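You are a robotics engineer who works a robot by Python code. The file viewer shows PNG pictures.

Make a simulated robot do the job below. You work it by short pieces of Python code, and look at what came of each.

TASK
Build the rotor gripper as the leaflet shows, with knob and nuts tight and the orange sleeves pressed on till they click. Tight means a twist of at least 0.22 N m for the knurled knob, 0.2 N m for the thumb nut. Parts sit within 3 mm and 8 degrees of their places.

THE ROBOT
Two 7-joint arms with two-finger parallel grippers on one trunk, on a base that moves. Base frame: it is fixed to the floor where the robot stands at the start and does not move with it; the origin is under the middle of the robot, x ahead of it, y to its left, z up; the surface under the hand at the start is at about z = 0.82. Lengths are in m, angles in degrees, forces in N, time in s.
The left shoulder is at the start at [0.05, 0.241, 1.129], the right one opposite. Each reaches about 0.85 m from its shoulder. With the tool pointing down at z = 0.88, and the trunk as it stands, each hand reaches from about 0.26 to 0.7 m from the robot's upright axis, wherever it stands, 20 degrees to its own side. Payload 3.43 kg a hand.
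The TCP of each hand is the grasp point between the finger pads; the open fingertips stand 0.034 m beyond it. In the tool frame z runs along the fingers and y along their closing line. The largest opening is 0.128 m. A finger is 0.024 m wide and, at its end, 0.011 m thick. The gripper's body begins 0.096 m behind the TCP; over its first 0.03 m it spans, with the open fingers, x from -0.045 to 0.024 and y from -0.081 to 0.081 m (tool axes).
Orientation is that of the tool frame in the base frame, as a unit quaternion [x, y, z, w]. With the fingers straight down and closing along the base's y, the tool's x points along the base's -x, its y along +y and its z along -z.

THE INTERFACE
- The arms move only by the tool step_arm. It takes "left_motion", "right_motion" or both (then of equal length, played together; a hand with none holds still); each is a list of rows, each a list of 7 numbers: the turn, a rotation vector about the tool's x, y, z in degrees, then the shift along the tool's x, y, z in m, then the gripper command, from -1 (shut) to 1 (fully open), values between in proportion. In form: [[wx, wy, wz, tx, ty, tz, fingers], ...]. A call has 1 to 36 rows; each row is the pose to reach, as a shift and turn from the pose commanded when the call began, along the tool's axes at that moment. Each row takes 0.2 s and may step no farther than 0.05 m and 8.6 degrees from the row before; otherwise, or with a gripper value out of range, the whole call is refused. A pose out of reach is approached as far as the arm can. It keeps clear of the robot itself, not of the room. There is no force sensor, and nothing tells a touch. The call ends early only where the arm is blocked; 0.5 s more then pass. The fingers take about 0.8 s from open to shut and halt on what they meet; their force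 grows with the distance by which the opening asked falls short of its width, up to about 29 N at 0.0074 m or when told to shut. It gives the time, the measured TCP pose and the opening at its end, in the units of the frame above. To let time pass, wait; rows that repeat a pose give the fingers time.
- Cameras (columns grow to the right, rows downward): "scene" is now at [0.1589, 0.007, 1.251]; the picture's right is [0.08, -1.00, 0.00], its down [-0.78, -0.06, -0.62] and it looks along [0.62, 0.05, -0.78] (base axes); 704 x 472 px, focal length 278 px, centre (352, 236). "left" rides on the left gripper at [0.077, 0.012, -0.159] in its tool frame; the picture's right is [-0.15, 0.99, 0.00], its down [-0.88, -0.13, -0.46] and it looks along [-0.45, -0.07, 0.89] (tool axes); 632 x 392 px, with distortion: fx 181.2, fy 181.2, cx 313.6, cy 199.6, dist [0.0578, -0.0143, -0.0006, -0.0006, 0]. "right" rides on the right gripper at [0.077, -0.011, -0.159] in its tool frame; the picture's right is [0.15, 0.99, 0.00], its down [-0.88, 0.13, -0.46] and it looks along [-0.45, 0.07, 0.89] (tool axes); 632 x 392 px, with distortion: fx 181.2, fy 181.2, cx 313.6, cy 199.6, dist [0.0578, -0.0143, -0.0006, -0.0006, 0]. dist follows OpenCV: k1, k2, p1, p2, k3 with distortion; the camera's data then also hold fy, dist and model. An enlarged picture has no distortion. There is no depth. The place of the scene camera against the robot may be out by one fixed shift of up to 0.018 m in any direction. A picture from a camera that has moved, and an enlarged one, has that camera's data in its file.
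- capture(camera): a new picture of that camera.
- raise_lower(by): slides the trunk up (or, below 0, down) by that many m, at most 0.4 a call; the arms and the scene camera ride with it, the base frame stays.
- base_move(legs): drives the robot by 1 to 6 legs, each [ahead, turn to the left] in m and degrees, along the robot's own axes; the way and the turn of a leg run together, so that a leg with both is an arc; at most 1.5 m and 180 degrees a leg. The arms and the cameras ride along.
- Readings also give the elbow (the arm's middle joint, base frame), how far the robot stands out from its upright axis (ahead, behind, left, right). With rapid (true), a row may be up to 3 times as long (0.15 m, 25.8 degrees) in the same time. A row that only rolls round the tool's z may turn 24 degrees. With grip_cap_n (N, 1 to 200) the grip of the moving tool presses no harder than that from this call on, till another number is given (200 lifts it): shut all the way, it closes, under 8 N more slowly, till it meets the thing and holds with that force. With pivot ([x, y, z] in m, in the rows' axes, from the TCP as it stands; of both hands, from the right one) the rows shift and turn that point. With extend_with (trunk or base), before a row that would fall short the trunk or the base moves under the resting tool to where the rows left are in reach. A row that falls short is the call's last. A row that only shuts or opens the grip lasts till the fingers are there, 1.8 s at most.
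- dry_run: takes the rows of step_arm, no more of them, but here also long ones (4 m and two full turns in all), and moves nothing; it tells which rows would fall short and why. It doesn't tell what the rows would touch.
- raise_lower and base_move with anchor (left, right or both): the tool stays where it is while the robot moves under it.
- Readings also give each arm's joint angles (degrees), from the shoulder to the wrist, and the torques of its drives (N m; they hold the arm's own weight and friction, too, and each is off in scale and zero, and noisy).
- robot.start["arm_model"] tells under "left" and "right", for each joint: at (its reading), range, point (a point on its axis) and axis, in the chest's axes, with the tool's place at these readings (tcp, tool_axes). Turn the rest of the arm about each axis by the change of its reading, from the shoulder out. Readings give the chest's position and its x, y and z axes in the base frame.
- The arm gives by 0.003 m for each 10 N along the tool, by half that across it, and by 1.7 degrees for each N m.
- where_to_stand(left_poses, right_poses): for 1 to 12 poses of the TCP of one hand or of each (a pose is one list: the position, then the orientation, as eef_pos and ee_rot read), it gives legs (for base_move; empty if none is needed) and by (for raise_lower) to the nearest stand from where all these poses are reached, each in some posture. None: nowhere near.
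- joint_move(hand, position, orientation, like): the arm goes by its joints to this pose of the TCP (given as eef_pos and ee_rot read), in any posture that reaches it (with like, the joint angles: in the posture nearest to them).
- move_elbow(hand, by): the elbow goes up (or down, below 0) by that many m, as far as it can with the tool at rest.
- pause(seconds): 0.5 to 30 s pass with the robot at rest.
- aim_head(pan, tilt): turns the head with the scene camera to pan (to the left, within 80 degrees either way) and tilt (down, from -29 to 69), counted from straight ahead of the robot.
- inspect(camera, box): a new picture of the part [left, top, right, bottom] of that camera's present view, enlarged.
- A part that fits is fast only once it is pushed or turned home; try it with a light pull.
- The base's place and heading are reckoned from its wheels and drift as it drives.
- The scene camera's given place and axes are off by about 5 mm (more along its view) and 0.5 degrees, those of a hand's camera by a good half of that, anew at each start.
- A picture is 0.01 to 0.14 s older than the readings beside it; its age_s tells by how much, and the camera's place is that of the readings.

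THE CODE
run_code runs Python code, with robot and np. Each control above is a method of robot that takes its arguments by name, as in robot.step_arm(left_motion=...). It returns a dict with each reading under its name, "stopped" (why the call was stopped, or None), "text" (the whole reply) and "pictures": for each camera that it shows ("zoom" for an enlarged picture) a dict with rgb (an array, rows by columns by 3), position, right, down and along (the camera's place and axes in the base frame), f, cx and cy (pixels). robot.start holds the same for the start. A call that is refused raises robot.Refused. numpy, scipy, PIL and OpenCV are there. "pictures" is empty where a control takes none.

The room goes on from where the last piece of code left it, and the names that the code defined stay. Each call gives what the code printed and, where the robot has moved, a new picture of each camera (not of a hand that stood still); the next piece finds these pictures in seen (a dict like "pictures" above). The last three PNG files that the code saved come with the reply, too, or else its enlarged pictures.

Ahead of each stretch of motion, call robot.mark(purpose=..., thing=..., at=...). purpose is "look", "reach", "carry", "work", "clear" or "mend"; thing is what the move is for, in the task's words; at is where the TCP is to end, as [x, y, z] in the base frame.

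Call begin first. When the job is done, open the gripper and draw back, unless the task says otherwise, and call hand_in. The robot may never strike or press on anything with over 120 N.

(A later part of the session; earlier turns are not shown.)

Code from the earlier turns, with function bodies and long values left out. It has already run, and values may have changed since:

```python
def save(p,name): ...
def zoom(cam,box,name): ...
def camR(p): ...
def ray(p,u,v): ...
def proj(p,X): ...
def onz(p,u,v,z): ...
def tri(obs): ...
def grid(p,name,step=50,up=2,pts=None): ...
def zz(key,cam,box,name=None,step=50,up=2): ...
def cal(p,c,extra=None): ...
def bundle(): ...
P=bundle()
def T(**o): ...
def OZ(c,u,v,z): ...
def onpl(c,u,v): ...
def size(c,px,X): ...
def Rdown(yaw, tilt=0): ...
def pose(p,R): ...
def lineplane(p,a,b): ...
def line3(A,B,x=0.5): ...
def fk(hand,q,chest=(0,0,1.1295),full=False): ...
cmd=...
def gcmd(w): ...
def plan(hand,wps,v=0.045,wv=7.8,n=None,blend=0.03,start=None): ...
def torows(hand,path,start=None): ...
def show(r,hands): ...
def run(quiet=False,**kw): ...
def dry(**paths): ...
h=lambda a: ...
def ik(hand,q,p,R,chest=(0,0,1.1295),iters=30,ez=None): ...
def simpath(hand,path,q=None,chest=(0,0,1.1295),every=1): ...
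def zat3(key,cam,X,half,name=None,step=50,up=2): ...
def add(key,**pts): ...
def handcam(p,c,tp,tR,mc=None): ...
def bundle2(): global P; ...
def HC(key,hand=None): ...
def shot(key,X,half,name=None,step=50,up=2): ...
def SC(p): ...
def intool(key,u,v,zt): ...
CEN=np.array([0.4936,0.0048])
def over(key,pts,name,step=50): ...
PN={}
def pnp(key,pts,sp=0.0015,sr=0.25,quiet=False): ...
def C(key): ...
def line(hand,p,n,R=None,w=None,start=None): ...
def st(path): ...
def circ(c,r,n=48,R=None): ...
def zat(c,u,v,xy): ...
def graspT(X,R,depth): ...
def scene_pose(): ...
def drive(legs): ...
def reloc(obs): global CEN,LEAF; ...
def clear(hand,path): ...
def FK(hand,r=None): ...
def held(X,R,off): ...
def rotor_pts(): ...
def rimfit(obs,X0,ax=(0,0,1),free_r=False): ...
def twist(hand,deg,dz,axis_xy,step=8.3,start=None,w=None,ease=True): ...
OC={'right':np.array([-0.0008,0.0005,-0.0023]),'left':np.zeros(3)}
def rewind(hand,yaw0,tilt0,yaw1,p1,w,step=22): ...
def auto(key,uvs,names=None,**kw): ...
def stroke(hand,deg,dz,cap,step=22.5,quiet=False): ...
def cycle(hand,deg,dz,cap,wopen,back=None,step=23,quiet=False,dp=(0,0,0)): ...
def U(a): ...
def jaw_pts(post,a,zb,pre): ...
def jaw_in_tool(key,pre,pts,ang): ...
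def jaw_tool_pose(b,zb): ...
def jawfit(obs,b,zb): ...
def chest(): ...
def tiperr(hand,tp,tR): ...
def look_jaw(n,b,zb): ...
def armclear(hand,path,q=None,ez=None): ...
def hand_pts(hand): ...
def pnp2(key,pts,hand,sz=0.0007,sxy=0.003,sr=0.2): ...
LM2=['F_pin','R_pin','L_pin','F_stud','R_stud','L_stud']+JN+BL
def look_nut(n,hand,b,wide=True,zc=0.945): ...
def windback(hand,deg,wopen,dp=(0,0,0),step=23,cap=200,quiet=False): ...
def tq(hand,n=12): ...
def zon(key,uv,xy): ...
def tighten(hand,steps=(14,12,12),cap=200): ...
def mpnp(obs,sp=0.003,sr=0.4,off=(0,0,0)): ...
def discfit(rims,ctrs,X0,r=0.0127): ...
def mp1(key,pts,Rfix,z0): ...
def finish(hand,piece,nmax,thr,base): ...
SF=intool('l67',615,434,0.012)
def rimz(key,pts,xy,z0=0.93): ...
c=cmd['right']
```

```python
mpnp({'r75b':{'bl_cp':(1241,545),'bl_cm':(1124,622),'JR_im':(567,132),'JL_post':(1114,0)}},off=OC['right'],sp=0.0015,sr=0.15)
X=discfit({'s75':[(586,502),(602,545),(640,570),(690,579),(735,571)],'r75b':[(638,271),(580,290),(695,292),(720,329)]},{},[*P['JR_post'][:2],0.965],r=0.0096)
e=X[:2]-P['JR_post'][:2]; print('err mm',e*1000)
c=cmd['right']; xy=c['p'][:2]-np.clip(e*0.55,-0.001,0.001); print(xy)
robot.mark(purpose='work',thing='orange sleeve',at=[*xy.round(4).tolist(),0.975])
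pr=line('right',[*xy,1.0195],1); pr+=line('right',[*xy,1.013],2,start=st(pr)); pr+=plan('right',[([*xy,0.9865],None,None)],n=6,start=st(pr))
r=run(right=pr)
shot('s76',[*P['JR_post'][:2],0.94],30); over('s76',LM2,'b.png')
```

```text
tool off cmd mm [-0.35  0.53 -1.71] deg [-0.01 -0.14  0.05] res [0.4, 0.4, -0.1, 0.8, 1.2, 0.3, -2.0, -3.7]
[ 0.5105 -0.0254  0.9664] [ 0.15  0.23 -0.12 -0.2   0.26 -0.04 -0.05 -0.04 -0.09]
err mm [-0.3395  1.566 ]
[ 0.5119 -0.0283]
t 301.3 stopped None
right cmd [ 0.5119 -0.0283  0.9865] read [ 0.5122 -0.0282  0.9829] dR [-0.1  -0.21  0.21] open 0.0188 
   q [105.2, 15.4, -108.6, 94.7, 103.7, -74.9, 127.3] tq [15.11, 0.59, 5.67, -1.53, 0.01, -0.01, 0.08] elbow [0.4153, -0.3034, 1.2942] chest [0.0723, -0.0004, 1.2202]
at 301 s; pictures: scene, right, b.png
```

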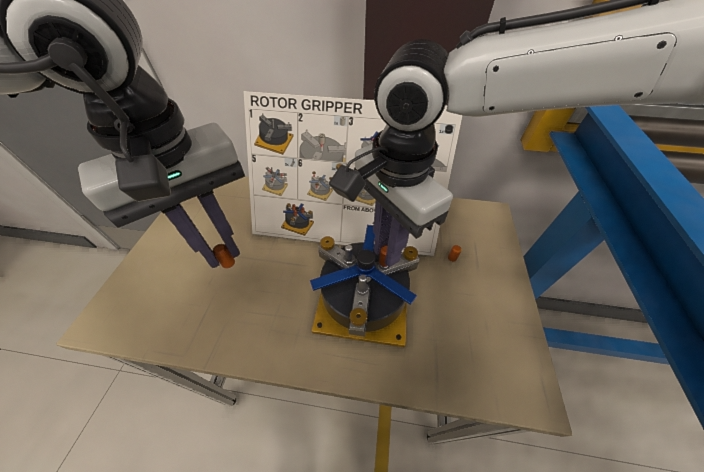

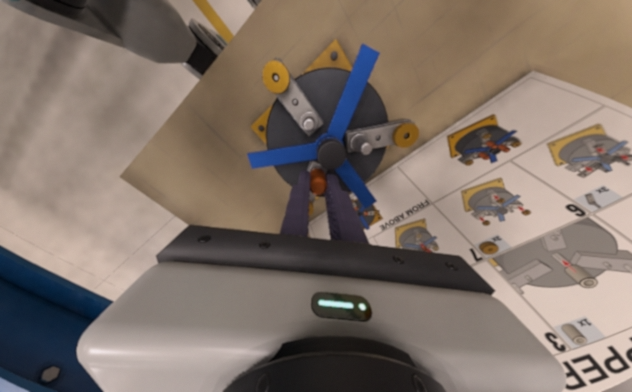

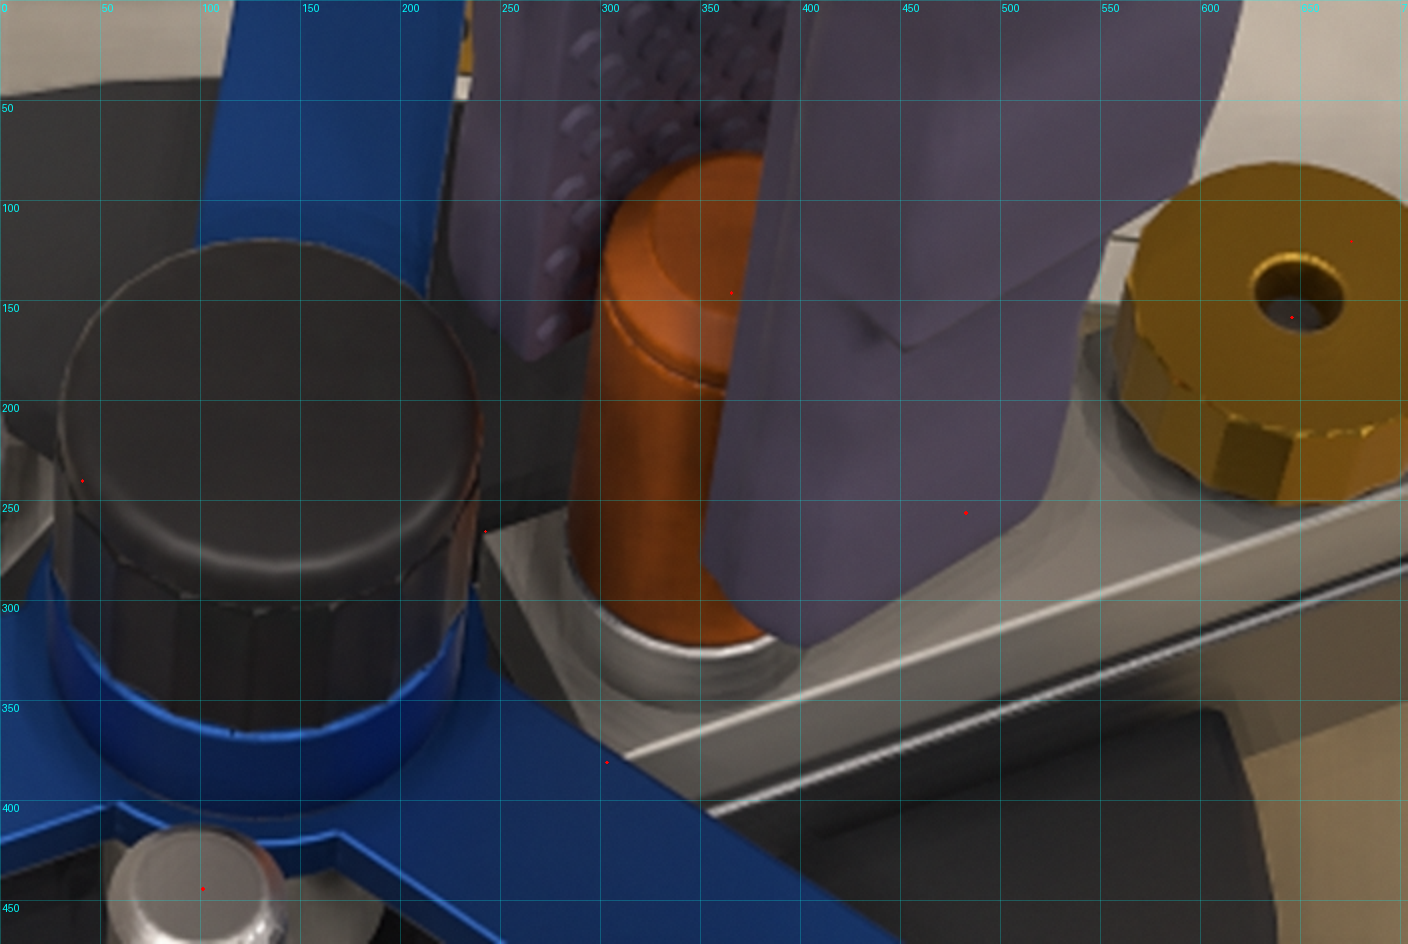

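```python
c=cmd['right']
r=run(right=line('right',[*c['p'][:2],0.972],5))
shot('s77',[*P['JR_post'][:2],0.94],30); over('s77',LM2,'b.png')
shot('r77b',[*P['JR_post'][:2],0.95],53); over('r77b',LM2,'c.png')
```

```text
t 302.6 stopped None
right cmd [ 0.5119 -0.0283  0.972 ] read [ 0.511  -0.029   0.9795] dR [-0.15 -0.31  0.36] open 0.019 
   q [104.7, 15.0, -109.3, 94.4, 103.3, -74.1, 127.4] tq [6.72, -1.72, -0.14, -0.55, -0.46, 0.86, 0.08] elbow [0.4193, -0.3034, 1.2938] chest [0.0699, 0.0002, 1.2224]
at 303 s; pictures: scene, right, b.png, c.png
```

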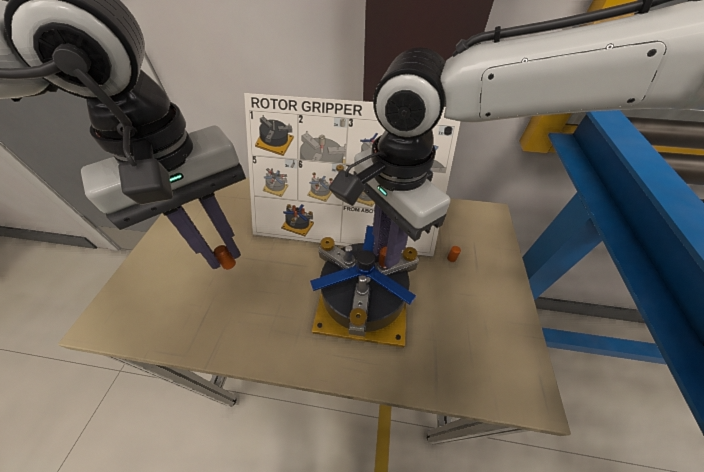

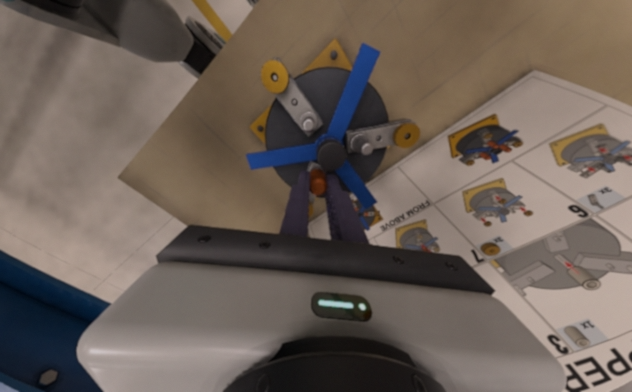

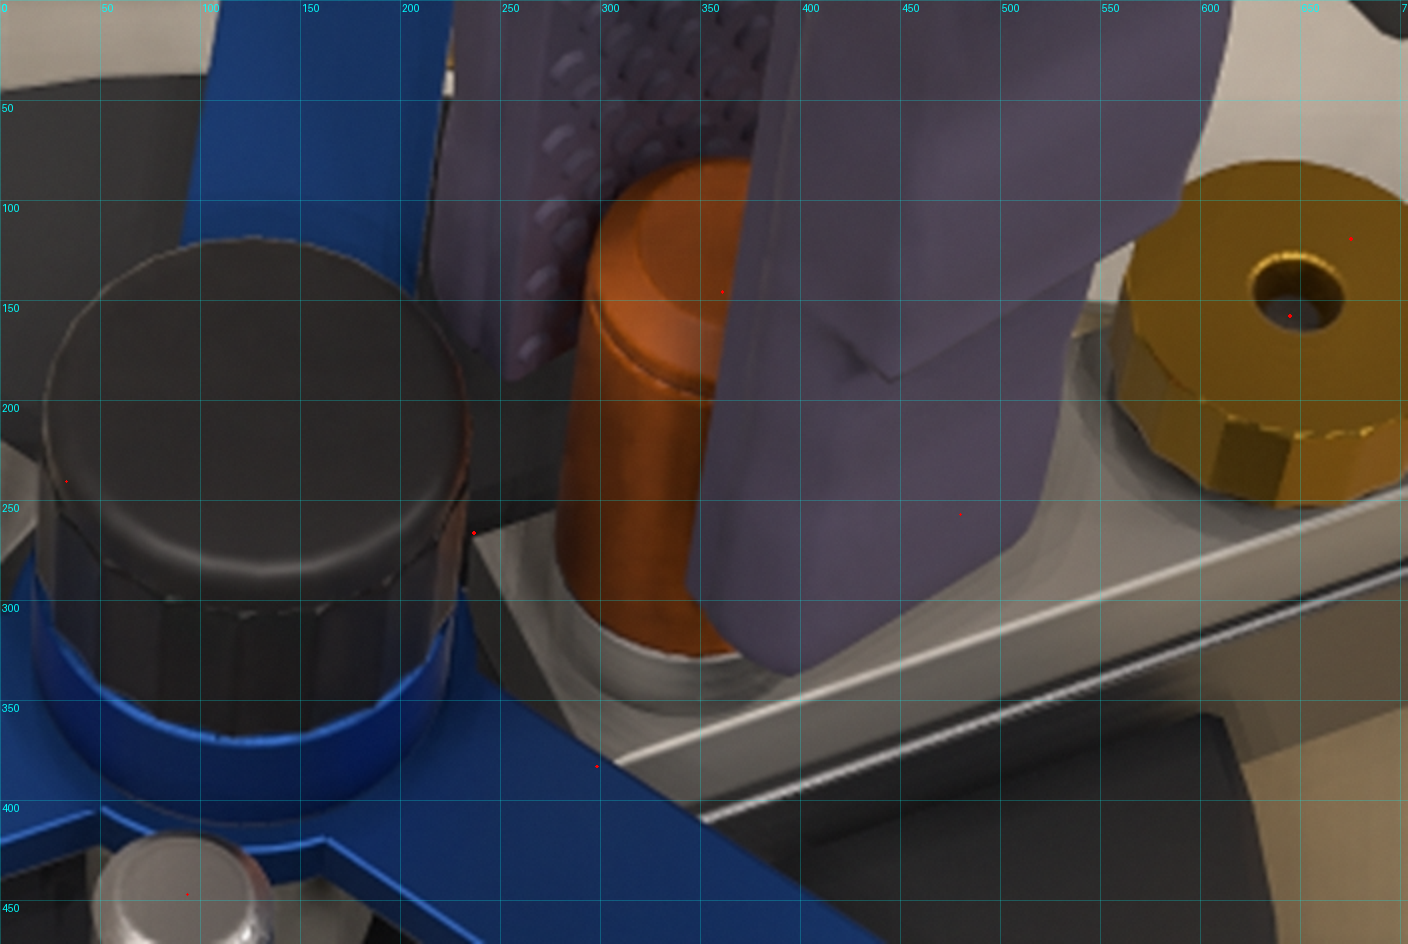

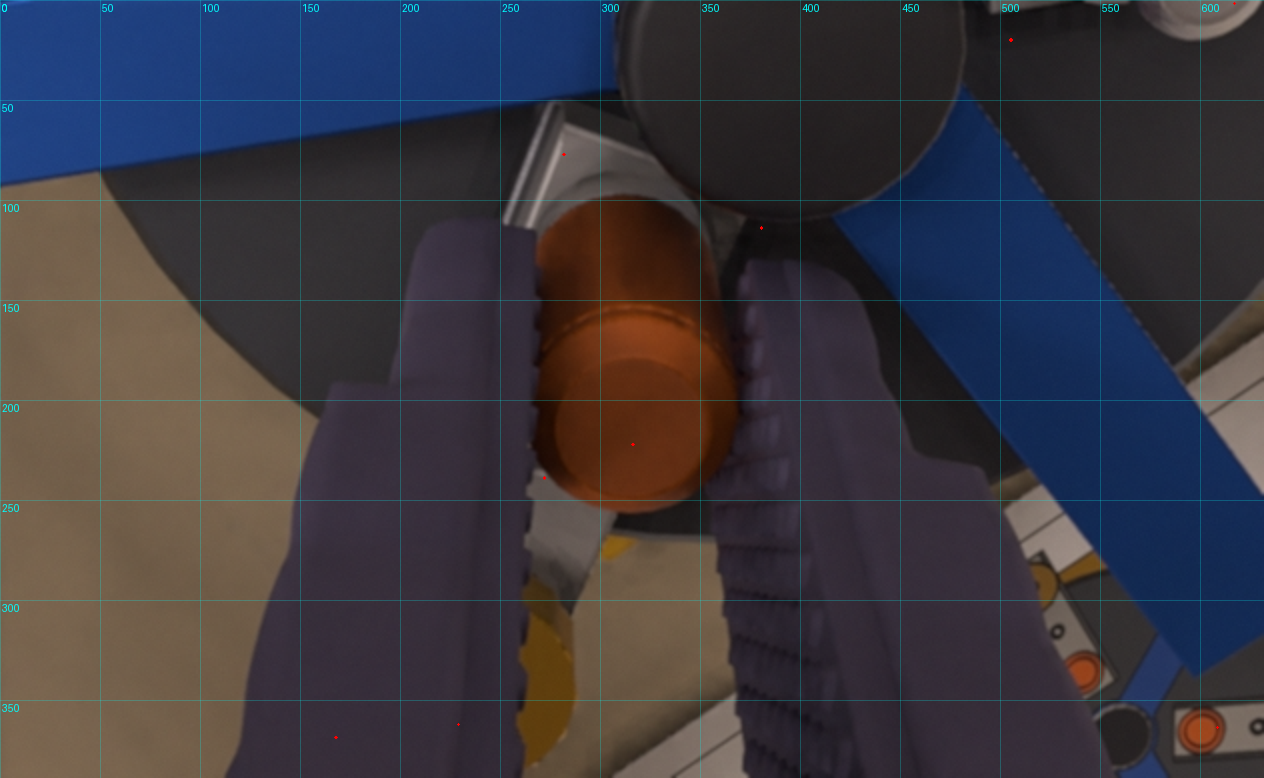

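```python
c=cmd['right']
r=run(right=plan('right',[([*c['p'][:2],0.9862],None,None)],n=5))
shot('s78',[*P['JR_post'][:2],0.94],30); over('s78',LM2,'b.png')
shot('r78b',[*P['JR_post'][:2],0.95],53); over('r78b',LM2,'c.png')
```

```text
t 303.8 stopped None
right cmd [ 0.5119 -0.0283  0.9862] read [ 0.511  -0.0291  0.9795] dR [-0.1  -0.21  0.36] open 0.0188 
   q [104.9, 15.2, -109.1, 94.8, 103.2, -74.2, 127.6] tq [18.03, 1.19, 8.22, -2.16, 0.07, -0.49, 0.07] elbow [0.4193, -0.3034, 1.2938] chest [0.0733, 0.0013, 1.2216]
at 304 s; pictures: scene, b.png, c.png
```

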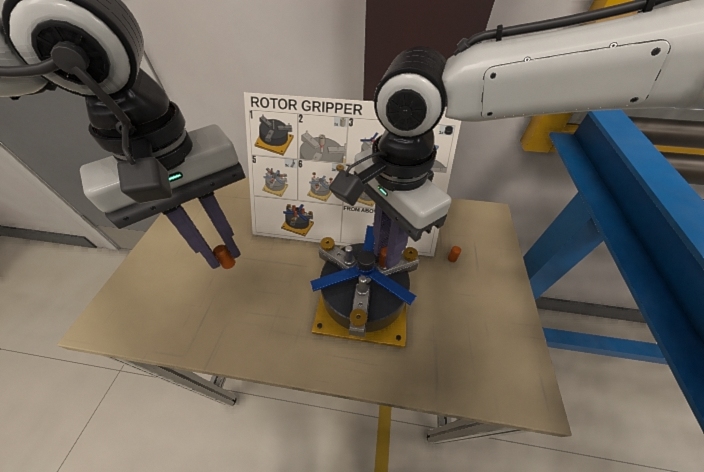

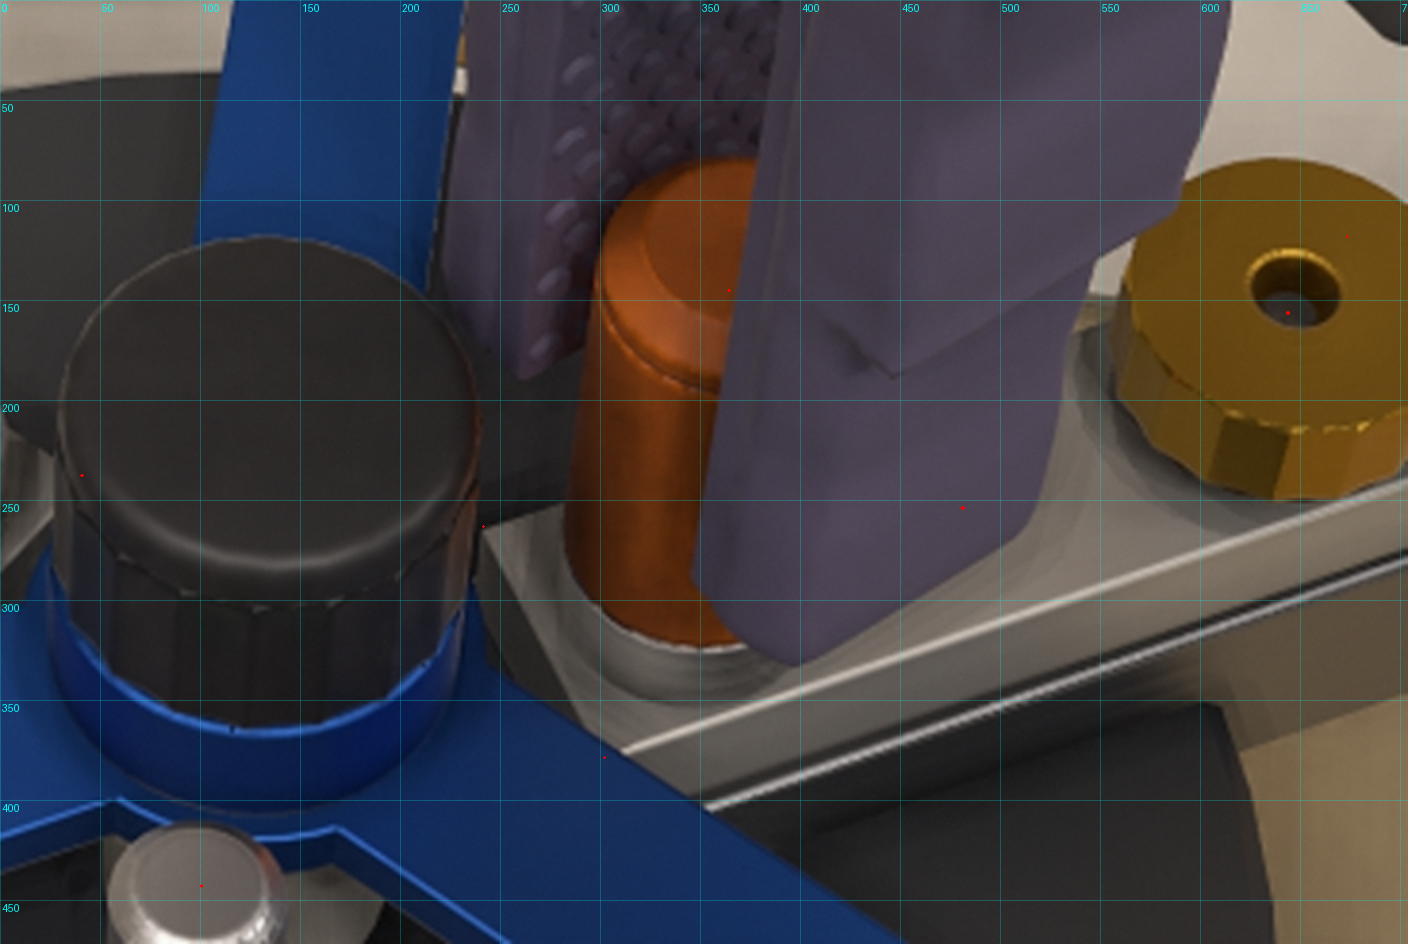

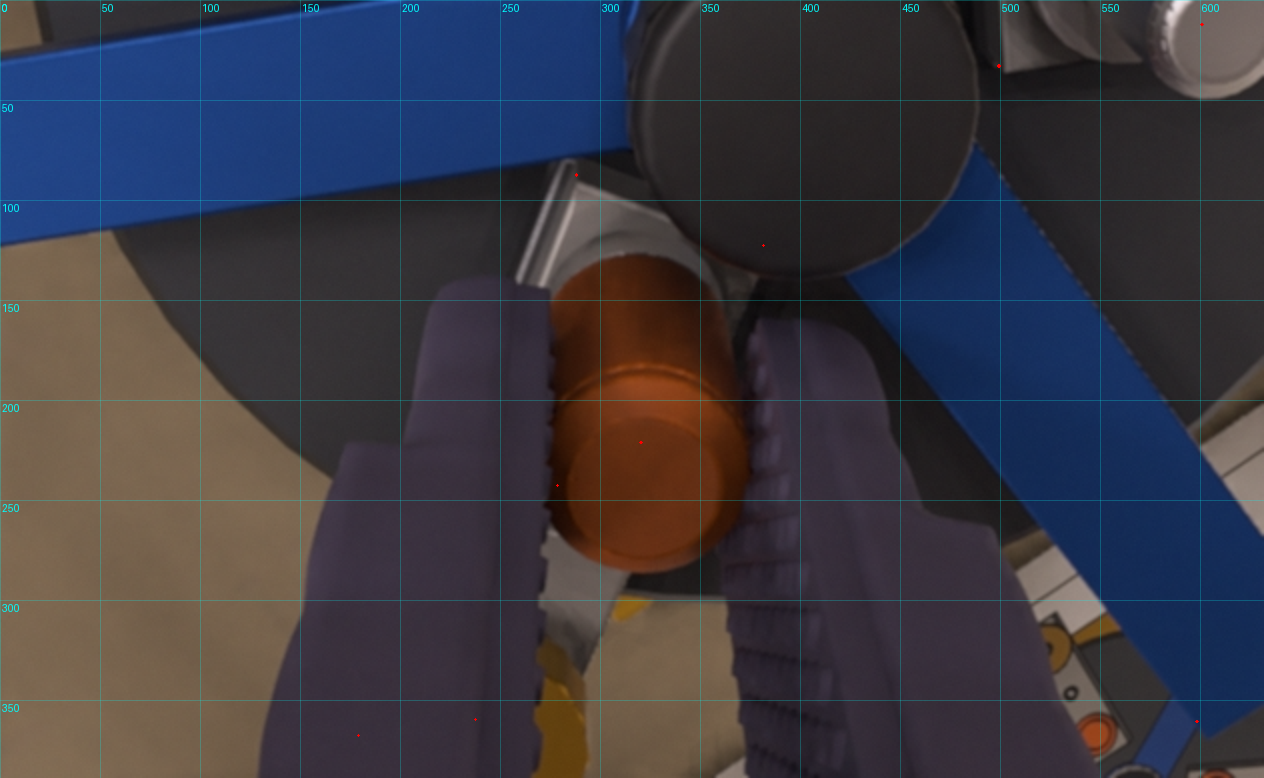

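```python
cl=cmd['left']; c=cmd['right']
gB=P['slB']+[0,0,0.014]-OC['right']
for y in (-75,-52,-30,-10,10,25,40): print(y,clear('right',[(gB,Rdown(y),0.04),(gB+[0,0,0.05],Rdown(y),0.04)]))
```

```text
-75 (np.float64(0.009), np.float64(0.15))
-52 (np.float64(0.005), np.float64(0.129))
-30 (np.float64(0.003), np.float64(0.12))
-10 (np.float64(0.003), np.float64(0.122))
10 (np.float64(0.004), np.float64(0.12))
25 (np.float64(0.015), np.float64(0.118))
40 (np.float64(0.024), np.float64(0.102))
at 304 s; pictures: none, as the robot has not moved
```

```python
RB=Rdown(32)
pr=[(c['p'],c['R'],0.032)]
pr+=plan('right',[([c['p'][0],c['p'][1],1.028],None,None),([0.555,-0.125,1.02],Rdown(-10),0.04),([gB[0]-0.002,gB[1]-0.002,0.965],RB,0.04),(gB+[0,0,0.04],None,None),(gB,None,None)],v=0.04,blend=0.018,start=st(pr))
N=len(pr)
pJL=np.r_[held([*P['JL_post'][:2],1.0],cl['R'],SF+[0.0003,0,0])[:2]-OC['left'][:2],1.0215]
pl=[(cl['p'],cl['R'],0.0)]*(N-10)+plan('left',[([pJL[0]-0.006,pJL[1]+0.02,1.036],None,None),(pJL+[0,0,0.007],None,None),(pJL,None,None)],v=0.04,blend=0.012,n=10)
for a,b in zip(pl,pr): print(a[0].round(3),b[0].round(3))
print(armclear('right',pr),clear('right',pr),armclear('left',pl),clear('left',pl))
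def hh(pl,pr):
    from scipy.spatial import cKDTree
    return round(min(cKDTree(a[1].apply(hand_pts('left'))+a[0]).query(b[1].apply(hand_pts('right'))+b[0])[0].min() for a,b in zip(pl,pr)),3)
print('hands',hh(pl,pr))
dry(left=pl,right=pr)
```

```text
[0.46  0.21  1.035] [ 0.512 -0.028  0.986]
[0.46  0.21  1.035] [ 0.512 -0.028  1.002]
[0.46  0.21  1.035] [ 0.514 -0.032  1.025]
[0.46  0.21  1.035] [ 0.521 -0.049  1.026]
[0.46  0.21  1.035] [ 0.529 -0.066  1.025]
[0.46  0.21  1.035] [ 0.537 -0.084  1.023]
[0.46  0.21  1.035] [ 0.545 -0.102  1.022]
[0.463 0.201 1.035] [ 0.553 -0.12   1.02 ]
[0.469 0.183 1.035] [ 0.561 -0.133  1.013]
[0.476 0.161 1.035] [ 0.57  -0.145  1.003]
[0.484 0.139 1.035] [ 0.579 -0.157  0.993]
[0.491 0.117 1.036] [ 0.588 -0.169  0.982]
[0.499 0.095 1.036] [ 0.597 -0.181  0.972]
[0.506 0.073 1.036] [ 0.604 -0.189  0.953]
[0.513 0.051 1.034] [ 0.605 -0.188  0.914]
[0.517 0.038 1.028] [ 0.606 -0.187  0.888]
[0.518 0.036 1.022] [ 0.606 -0.187  0.874]
(np.float64(0.073), array([  89.,   31., -109.,   78.,   93.,  -70.,   15.]), array([ 0.399, -0.382,  1.21 ])) (np.float64(0.019), np.float64(0.109)) (np.float64(0.42), array([102.,  18., -98.,  94., -79.,  85., -66.]), array([0.418, 0.319, 1.281])) (np.float64(0.135), np.float64(0.346))
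hands 0.075
every row is in reach
at 304 s; pictures: scene
```

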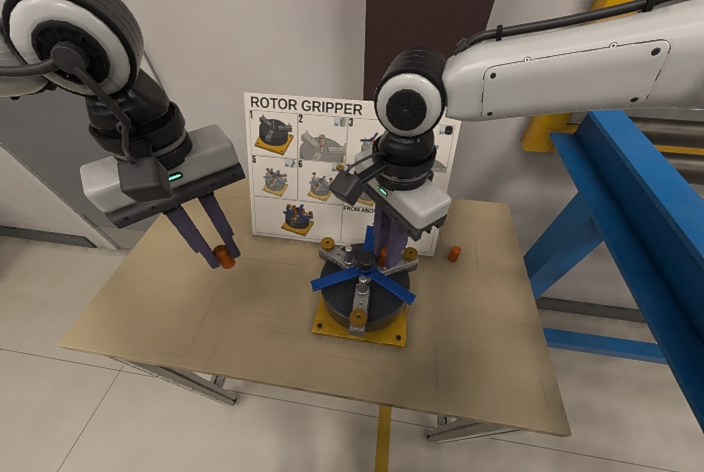

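```python
pr=[(c['p'],c['R'],0.032)]
pr+=plan('right',[([c['p'][0],c['p'][1],1.028],None,None),([0.555,-0.125,1.02],Rdown(-10),0.04),([gB[0]-0.002,gB[1]-0.002,0.965],RB,0.04),(gB+[0,0,0.04],None,None),(gB,None,None)],v=0.032,blend=0.016,start=st(pr))
N=len(pr); print(N)
pl=[(cl['p'],cl['R'],0.0)]*(N-11)+plan('left',[([pJL[0]-0.006,pJL[1]+0.02,1.036],None,None),(pJL+[0,0,0.007],None,None),(pJL,None,None)],v=0.04,blend=0.012,n=11)
robot.mark(purpose='carry',thing='orange sleeve (left hand to the left post; right hand reaches for the last sleeve)',at=pJL.round(4).tolist())
r=run(left=pl,right=pr)
shot('r79',P['slB']+[0,0,-0.01],53); over('r79',['slB']+LM2,'a.png')
shot('s79',[*P['JL_post'][:2],0.965],55); over('s79',LM2,'b.png')
shot('l79',[*CEN[:2],0.95],85); over('l79',LM2,'c.png')
```

```text
18
t 308.5 stopped None
left cmd [0.5178 0.0361 1.0215] read [0.5176 0.0361 1.0202] dR [ 0.15 -0.07 -0.13] open 0.0192 
   q [102.9, 18.0, -98.8, 93.7, -78.1, 84.5, -65.7] tq [14.94, 0.93, 4.99, -1.01, -0.16, 0.01, -0.05] elbow [0.417, 0.3168, 1.2804] chest [0.0727, 0.0005, 1.2165]
right cmd [ 0.6057 -0.1873  0.8745] read [ 0.6062 -0.1878  0.8727] dR [-0.06  0.22  0.2 ] open 0.0399 
   q [90.4, 29.9, -111.3, 77.8, 95.2, -69.7, 15.0] tq [16.37, -0.67, 5.73, -0.49, 0.0, 0.0, 0.12] elbow [0.3998, -0.3777, 1.2148] chest [0.0727, 0.0005, 1.2165]
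at 308 s; pictures: scene, right, left, a.png, b.png, c.png
```

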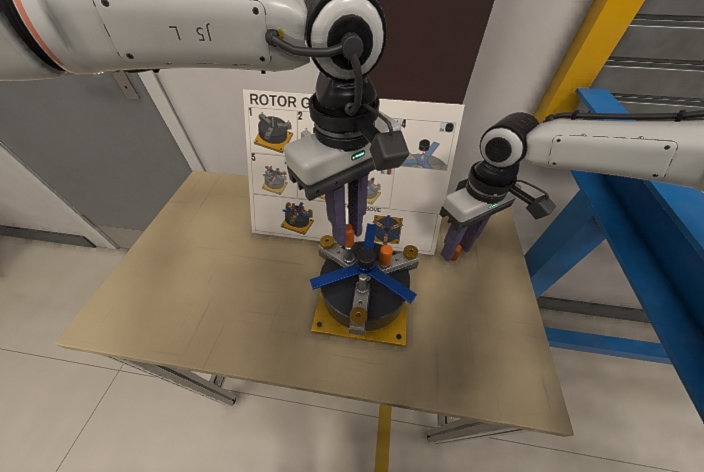

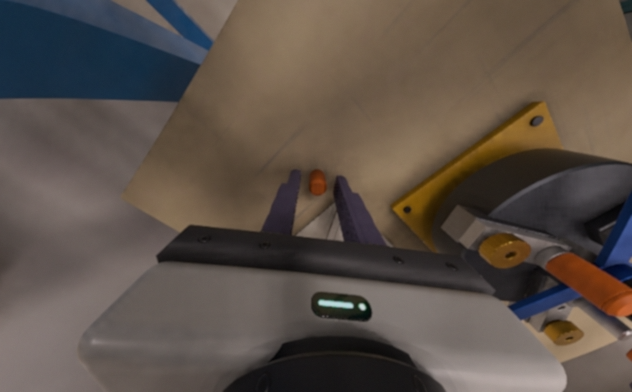

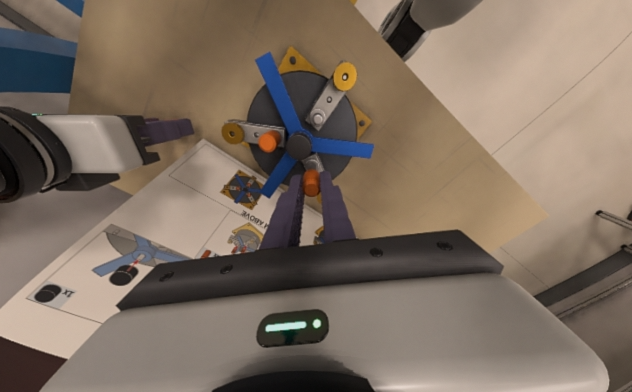

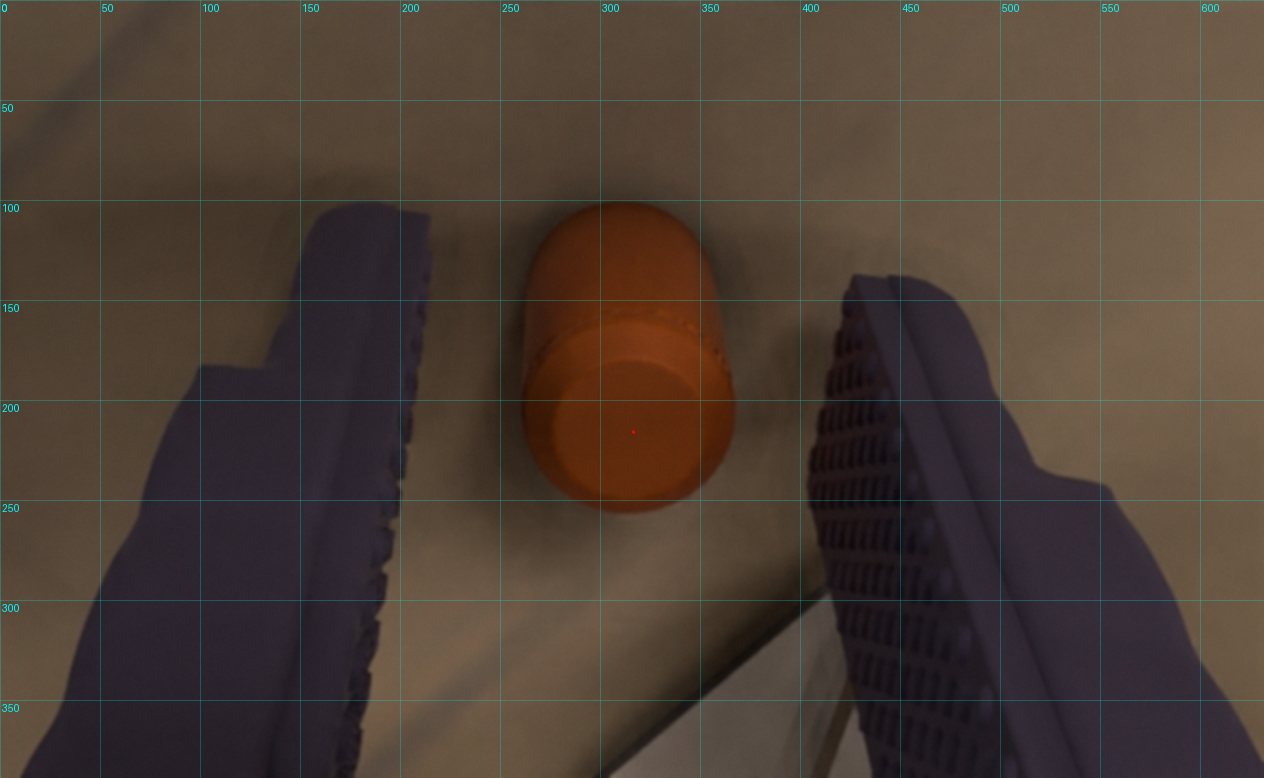

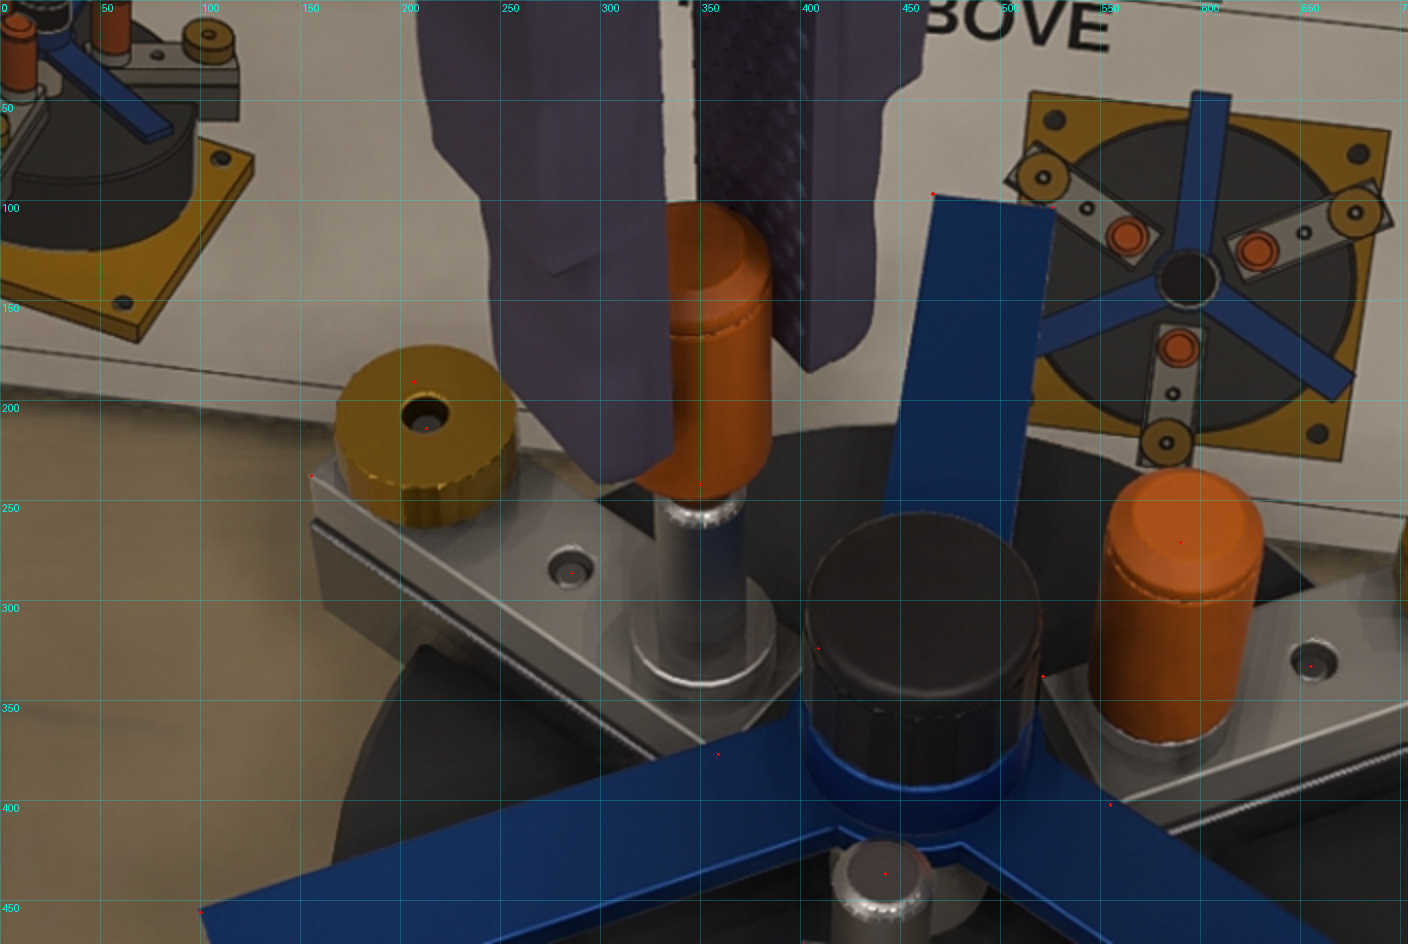

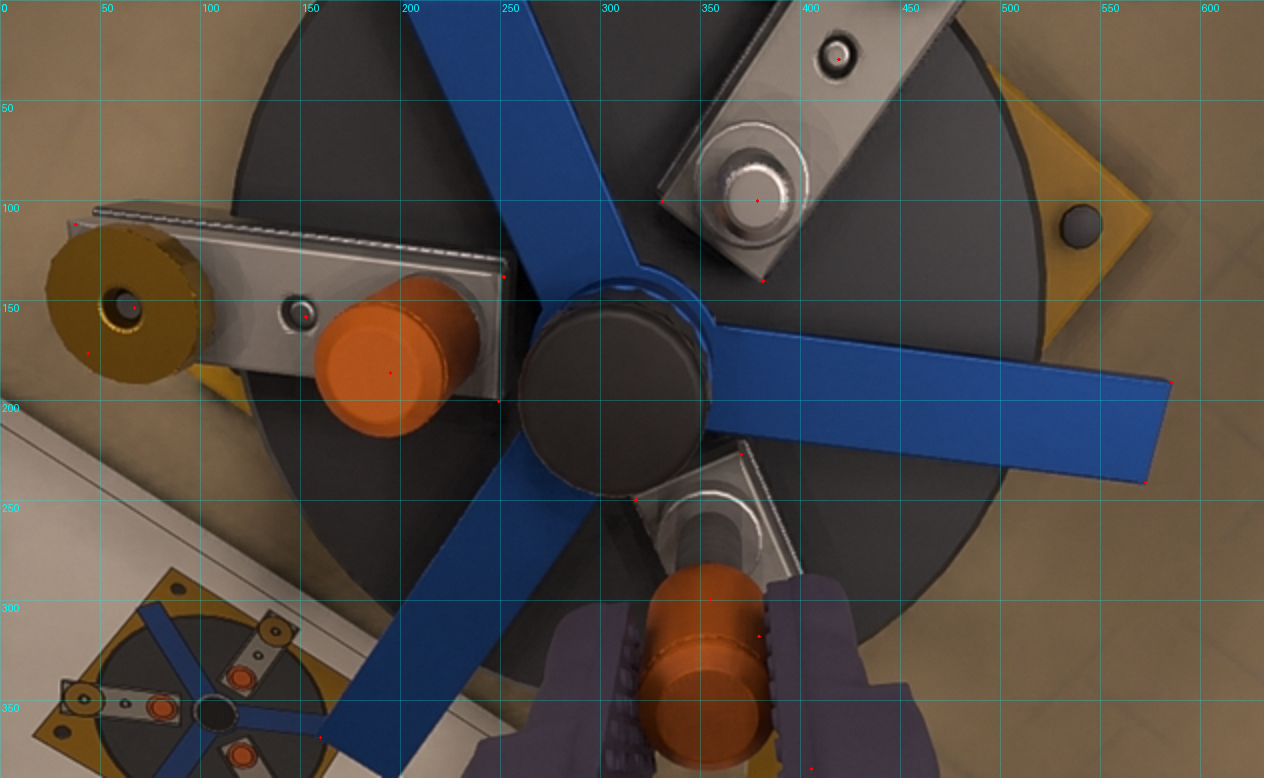

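```python
mpnp({'l79':{'JF_post':(756,197),'JF_h1':(836,56),'JR_h1':(299,314),'R_stud':(126,305),'bl_ap':(1171,381),'bl_am':(1146,483),'bl_cm':(319,737),'JL_ip':(739,452),'JF_im':(762,279),'scrL':(1081,227)}},off=OC['left'])
X=discfit({'s79':[(772,440),(762,470),(735,491),(697,500),(660,495),(637,484)],'l79':[(708,562),(670,574),(745,574),(652,598),(764,598)]},{},[*P['JL_post'][:2],0.968],r=0.0096)
print('err mm',(X[:2]-P['JL_post'][:2])*1000,'by tool',PN['l79'][0]+PN['l79'][1].apply(SF+[0.0003,0,0.0395]),P['JL_post'])
print(intool('r79',630,429,0.014))
```

```text
tool off cmd mm [ 0.16  0.62 -1.06] deg [ 0.03 -0.    0.07] res [-0.5, 0.5, 1.6, -1.2, 0.1, 0.2, 1.6, 0.0, 0.4, 0.2, -0.3, -0.9, -1.7, 0.1, 0.1, 0.7, -0.8, -0.1, -0.4, -0.0]
[0.5163 0.0352 0.9717] [ 0.06 -0.01 -0.22 -0.25  0.05  0.46  0.03  0.22 -0.    0.21 -0.01]
err mm [0.4034 0.5293] by tool [0.5167 0.0356 0.9689] [0.5158 0.0347 0.963 ]
[ 0.001  -0.0001  0.014 ]
at 308 s; pictures: none, as the robot has not moved
```

```python
cl=cmd['left']; c=cmd['right']
pl=line('left',cl['p']+[-0.0005,-0.0006,-0.002],1); pl+=line('left',pl[-1][0]+[0,0,-0.010],4,start=st(pl))
pr=[(c['p'],c['R'],0.028)]+[(c['p'],c['R'],0.0)]*4
robot.mark(purpose='work',thing='orange sleeve',at=[*pl[-1][0][:2].round(4).tolist(),0.973])
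r=run(left=pl,right=pr,grip_cap_n=200)
shot('r80',P['slB']+[0,0,-0.01],53); over('r80',['slB']+LM2,'a.png')
shot('s80',[*P['JL_post'][:2],0.96],40); over('s80',LM2,'b.png')
shot('l80',[*P['JL_post'][:2],0.965],53); over('l80',LM2,'c.png')
```

```text
t 309.9 stopped None
left cmd [0.5173 0.0355 1.0095] read [0.5175 0.0351 1.0075] dR [ 0.15 -0.07 -0.13] open 0.0192 
   q [101.8, 17.8, -99.5, 93.8, -79.3, 83.5, -65.4] tq [15.06, 1.71, 4.87, -0.95, -0.25, -0.09, -0.02] elbow [0.4173, 0.3189, 1.2745] chest [0.0726, 0.0005, 1.2165]
right cmd [ 0.6057 -0.1873  0.8745] read [ 0.6061 -0.1877  0.8727] dR [-0.06  0.22  0.09] open 0.0188 
   q [90.4, 29.9, -111.2, 77.9, 95.1, -69.7, 15.1] tq [16.89, -0.28, 5.63, -0.95, 0.06, 0.02, 0.12] elbow [0.3998, -0.3777, 1.2148] chest [0.0726, 0.0005, 1.2165]
at 310 s; pictures: scene, right, left, a.png, b.png, c.png
```

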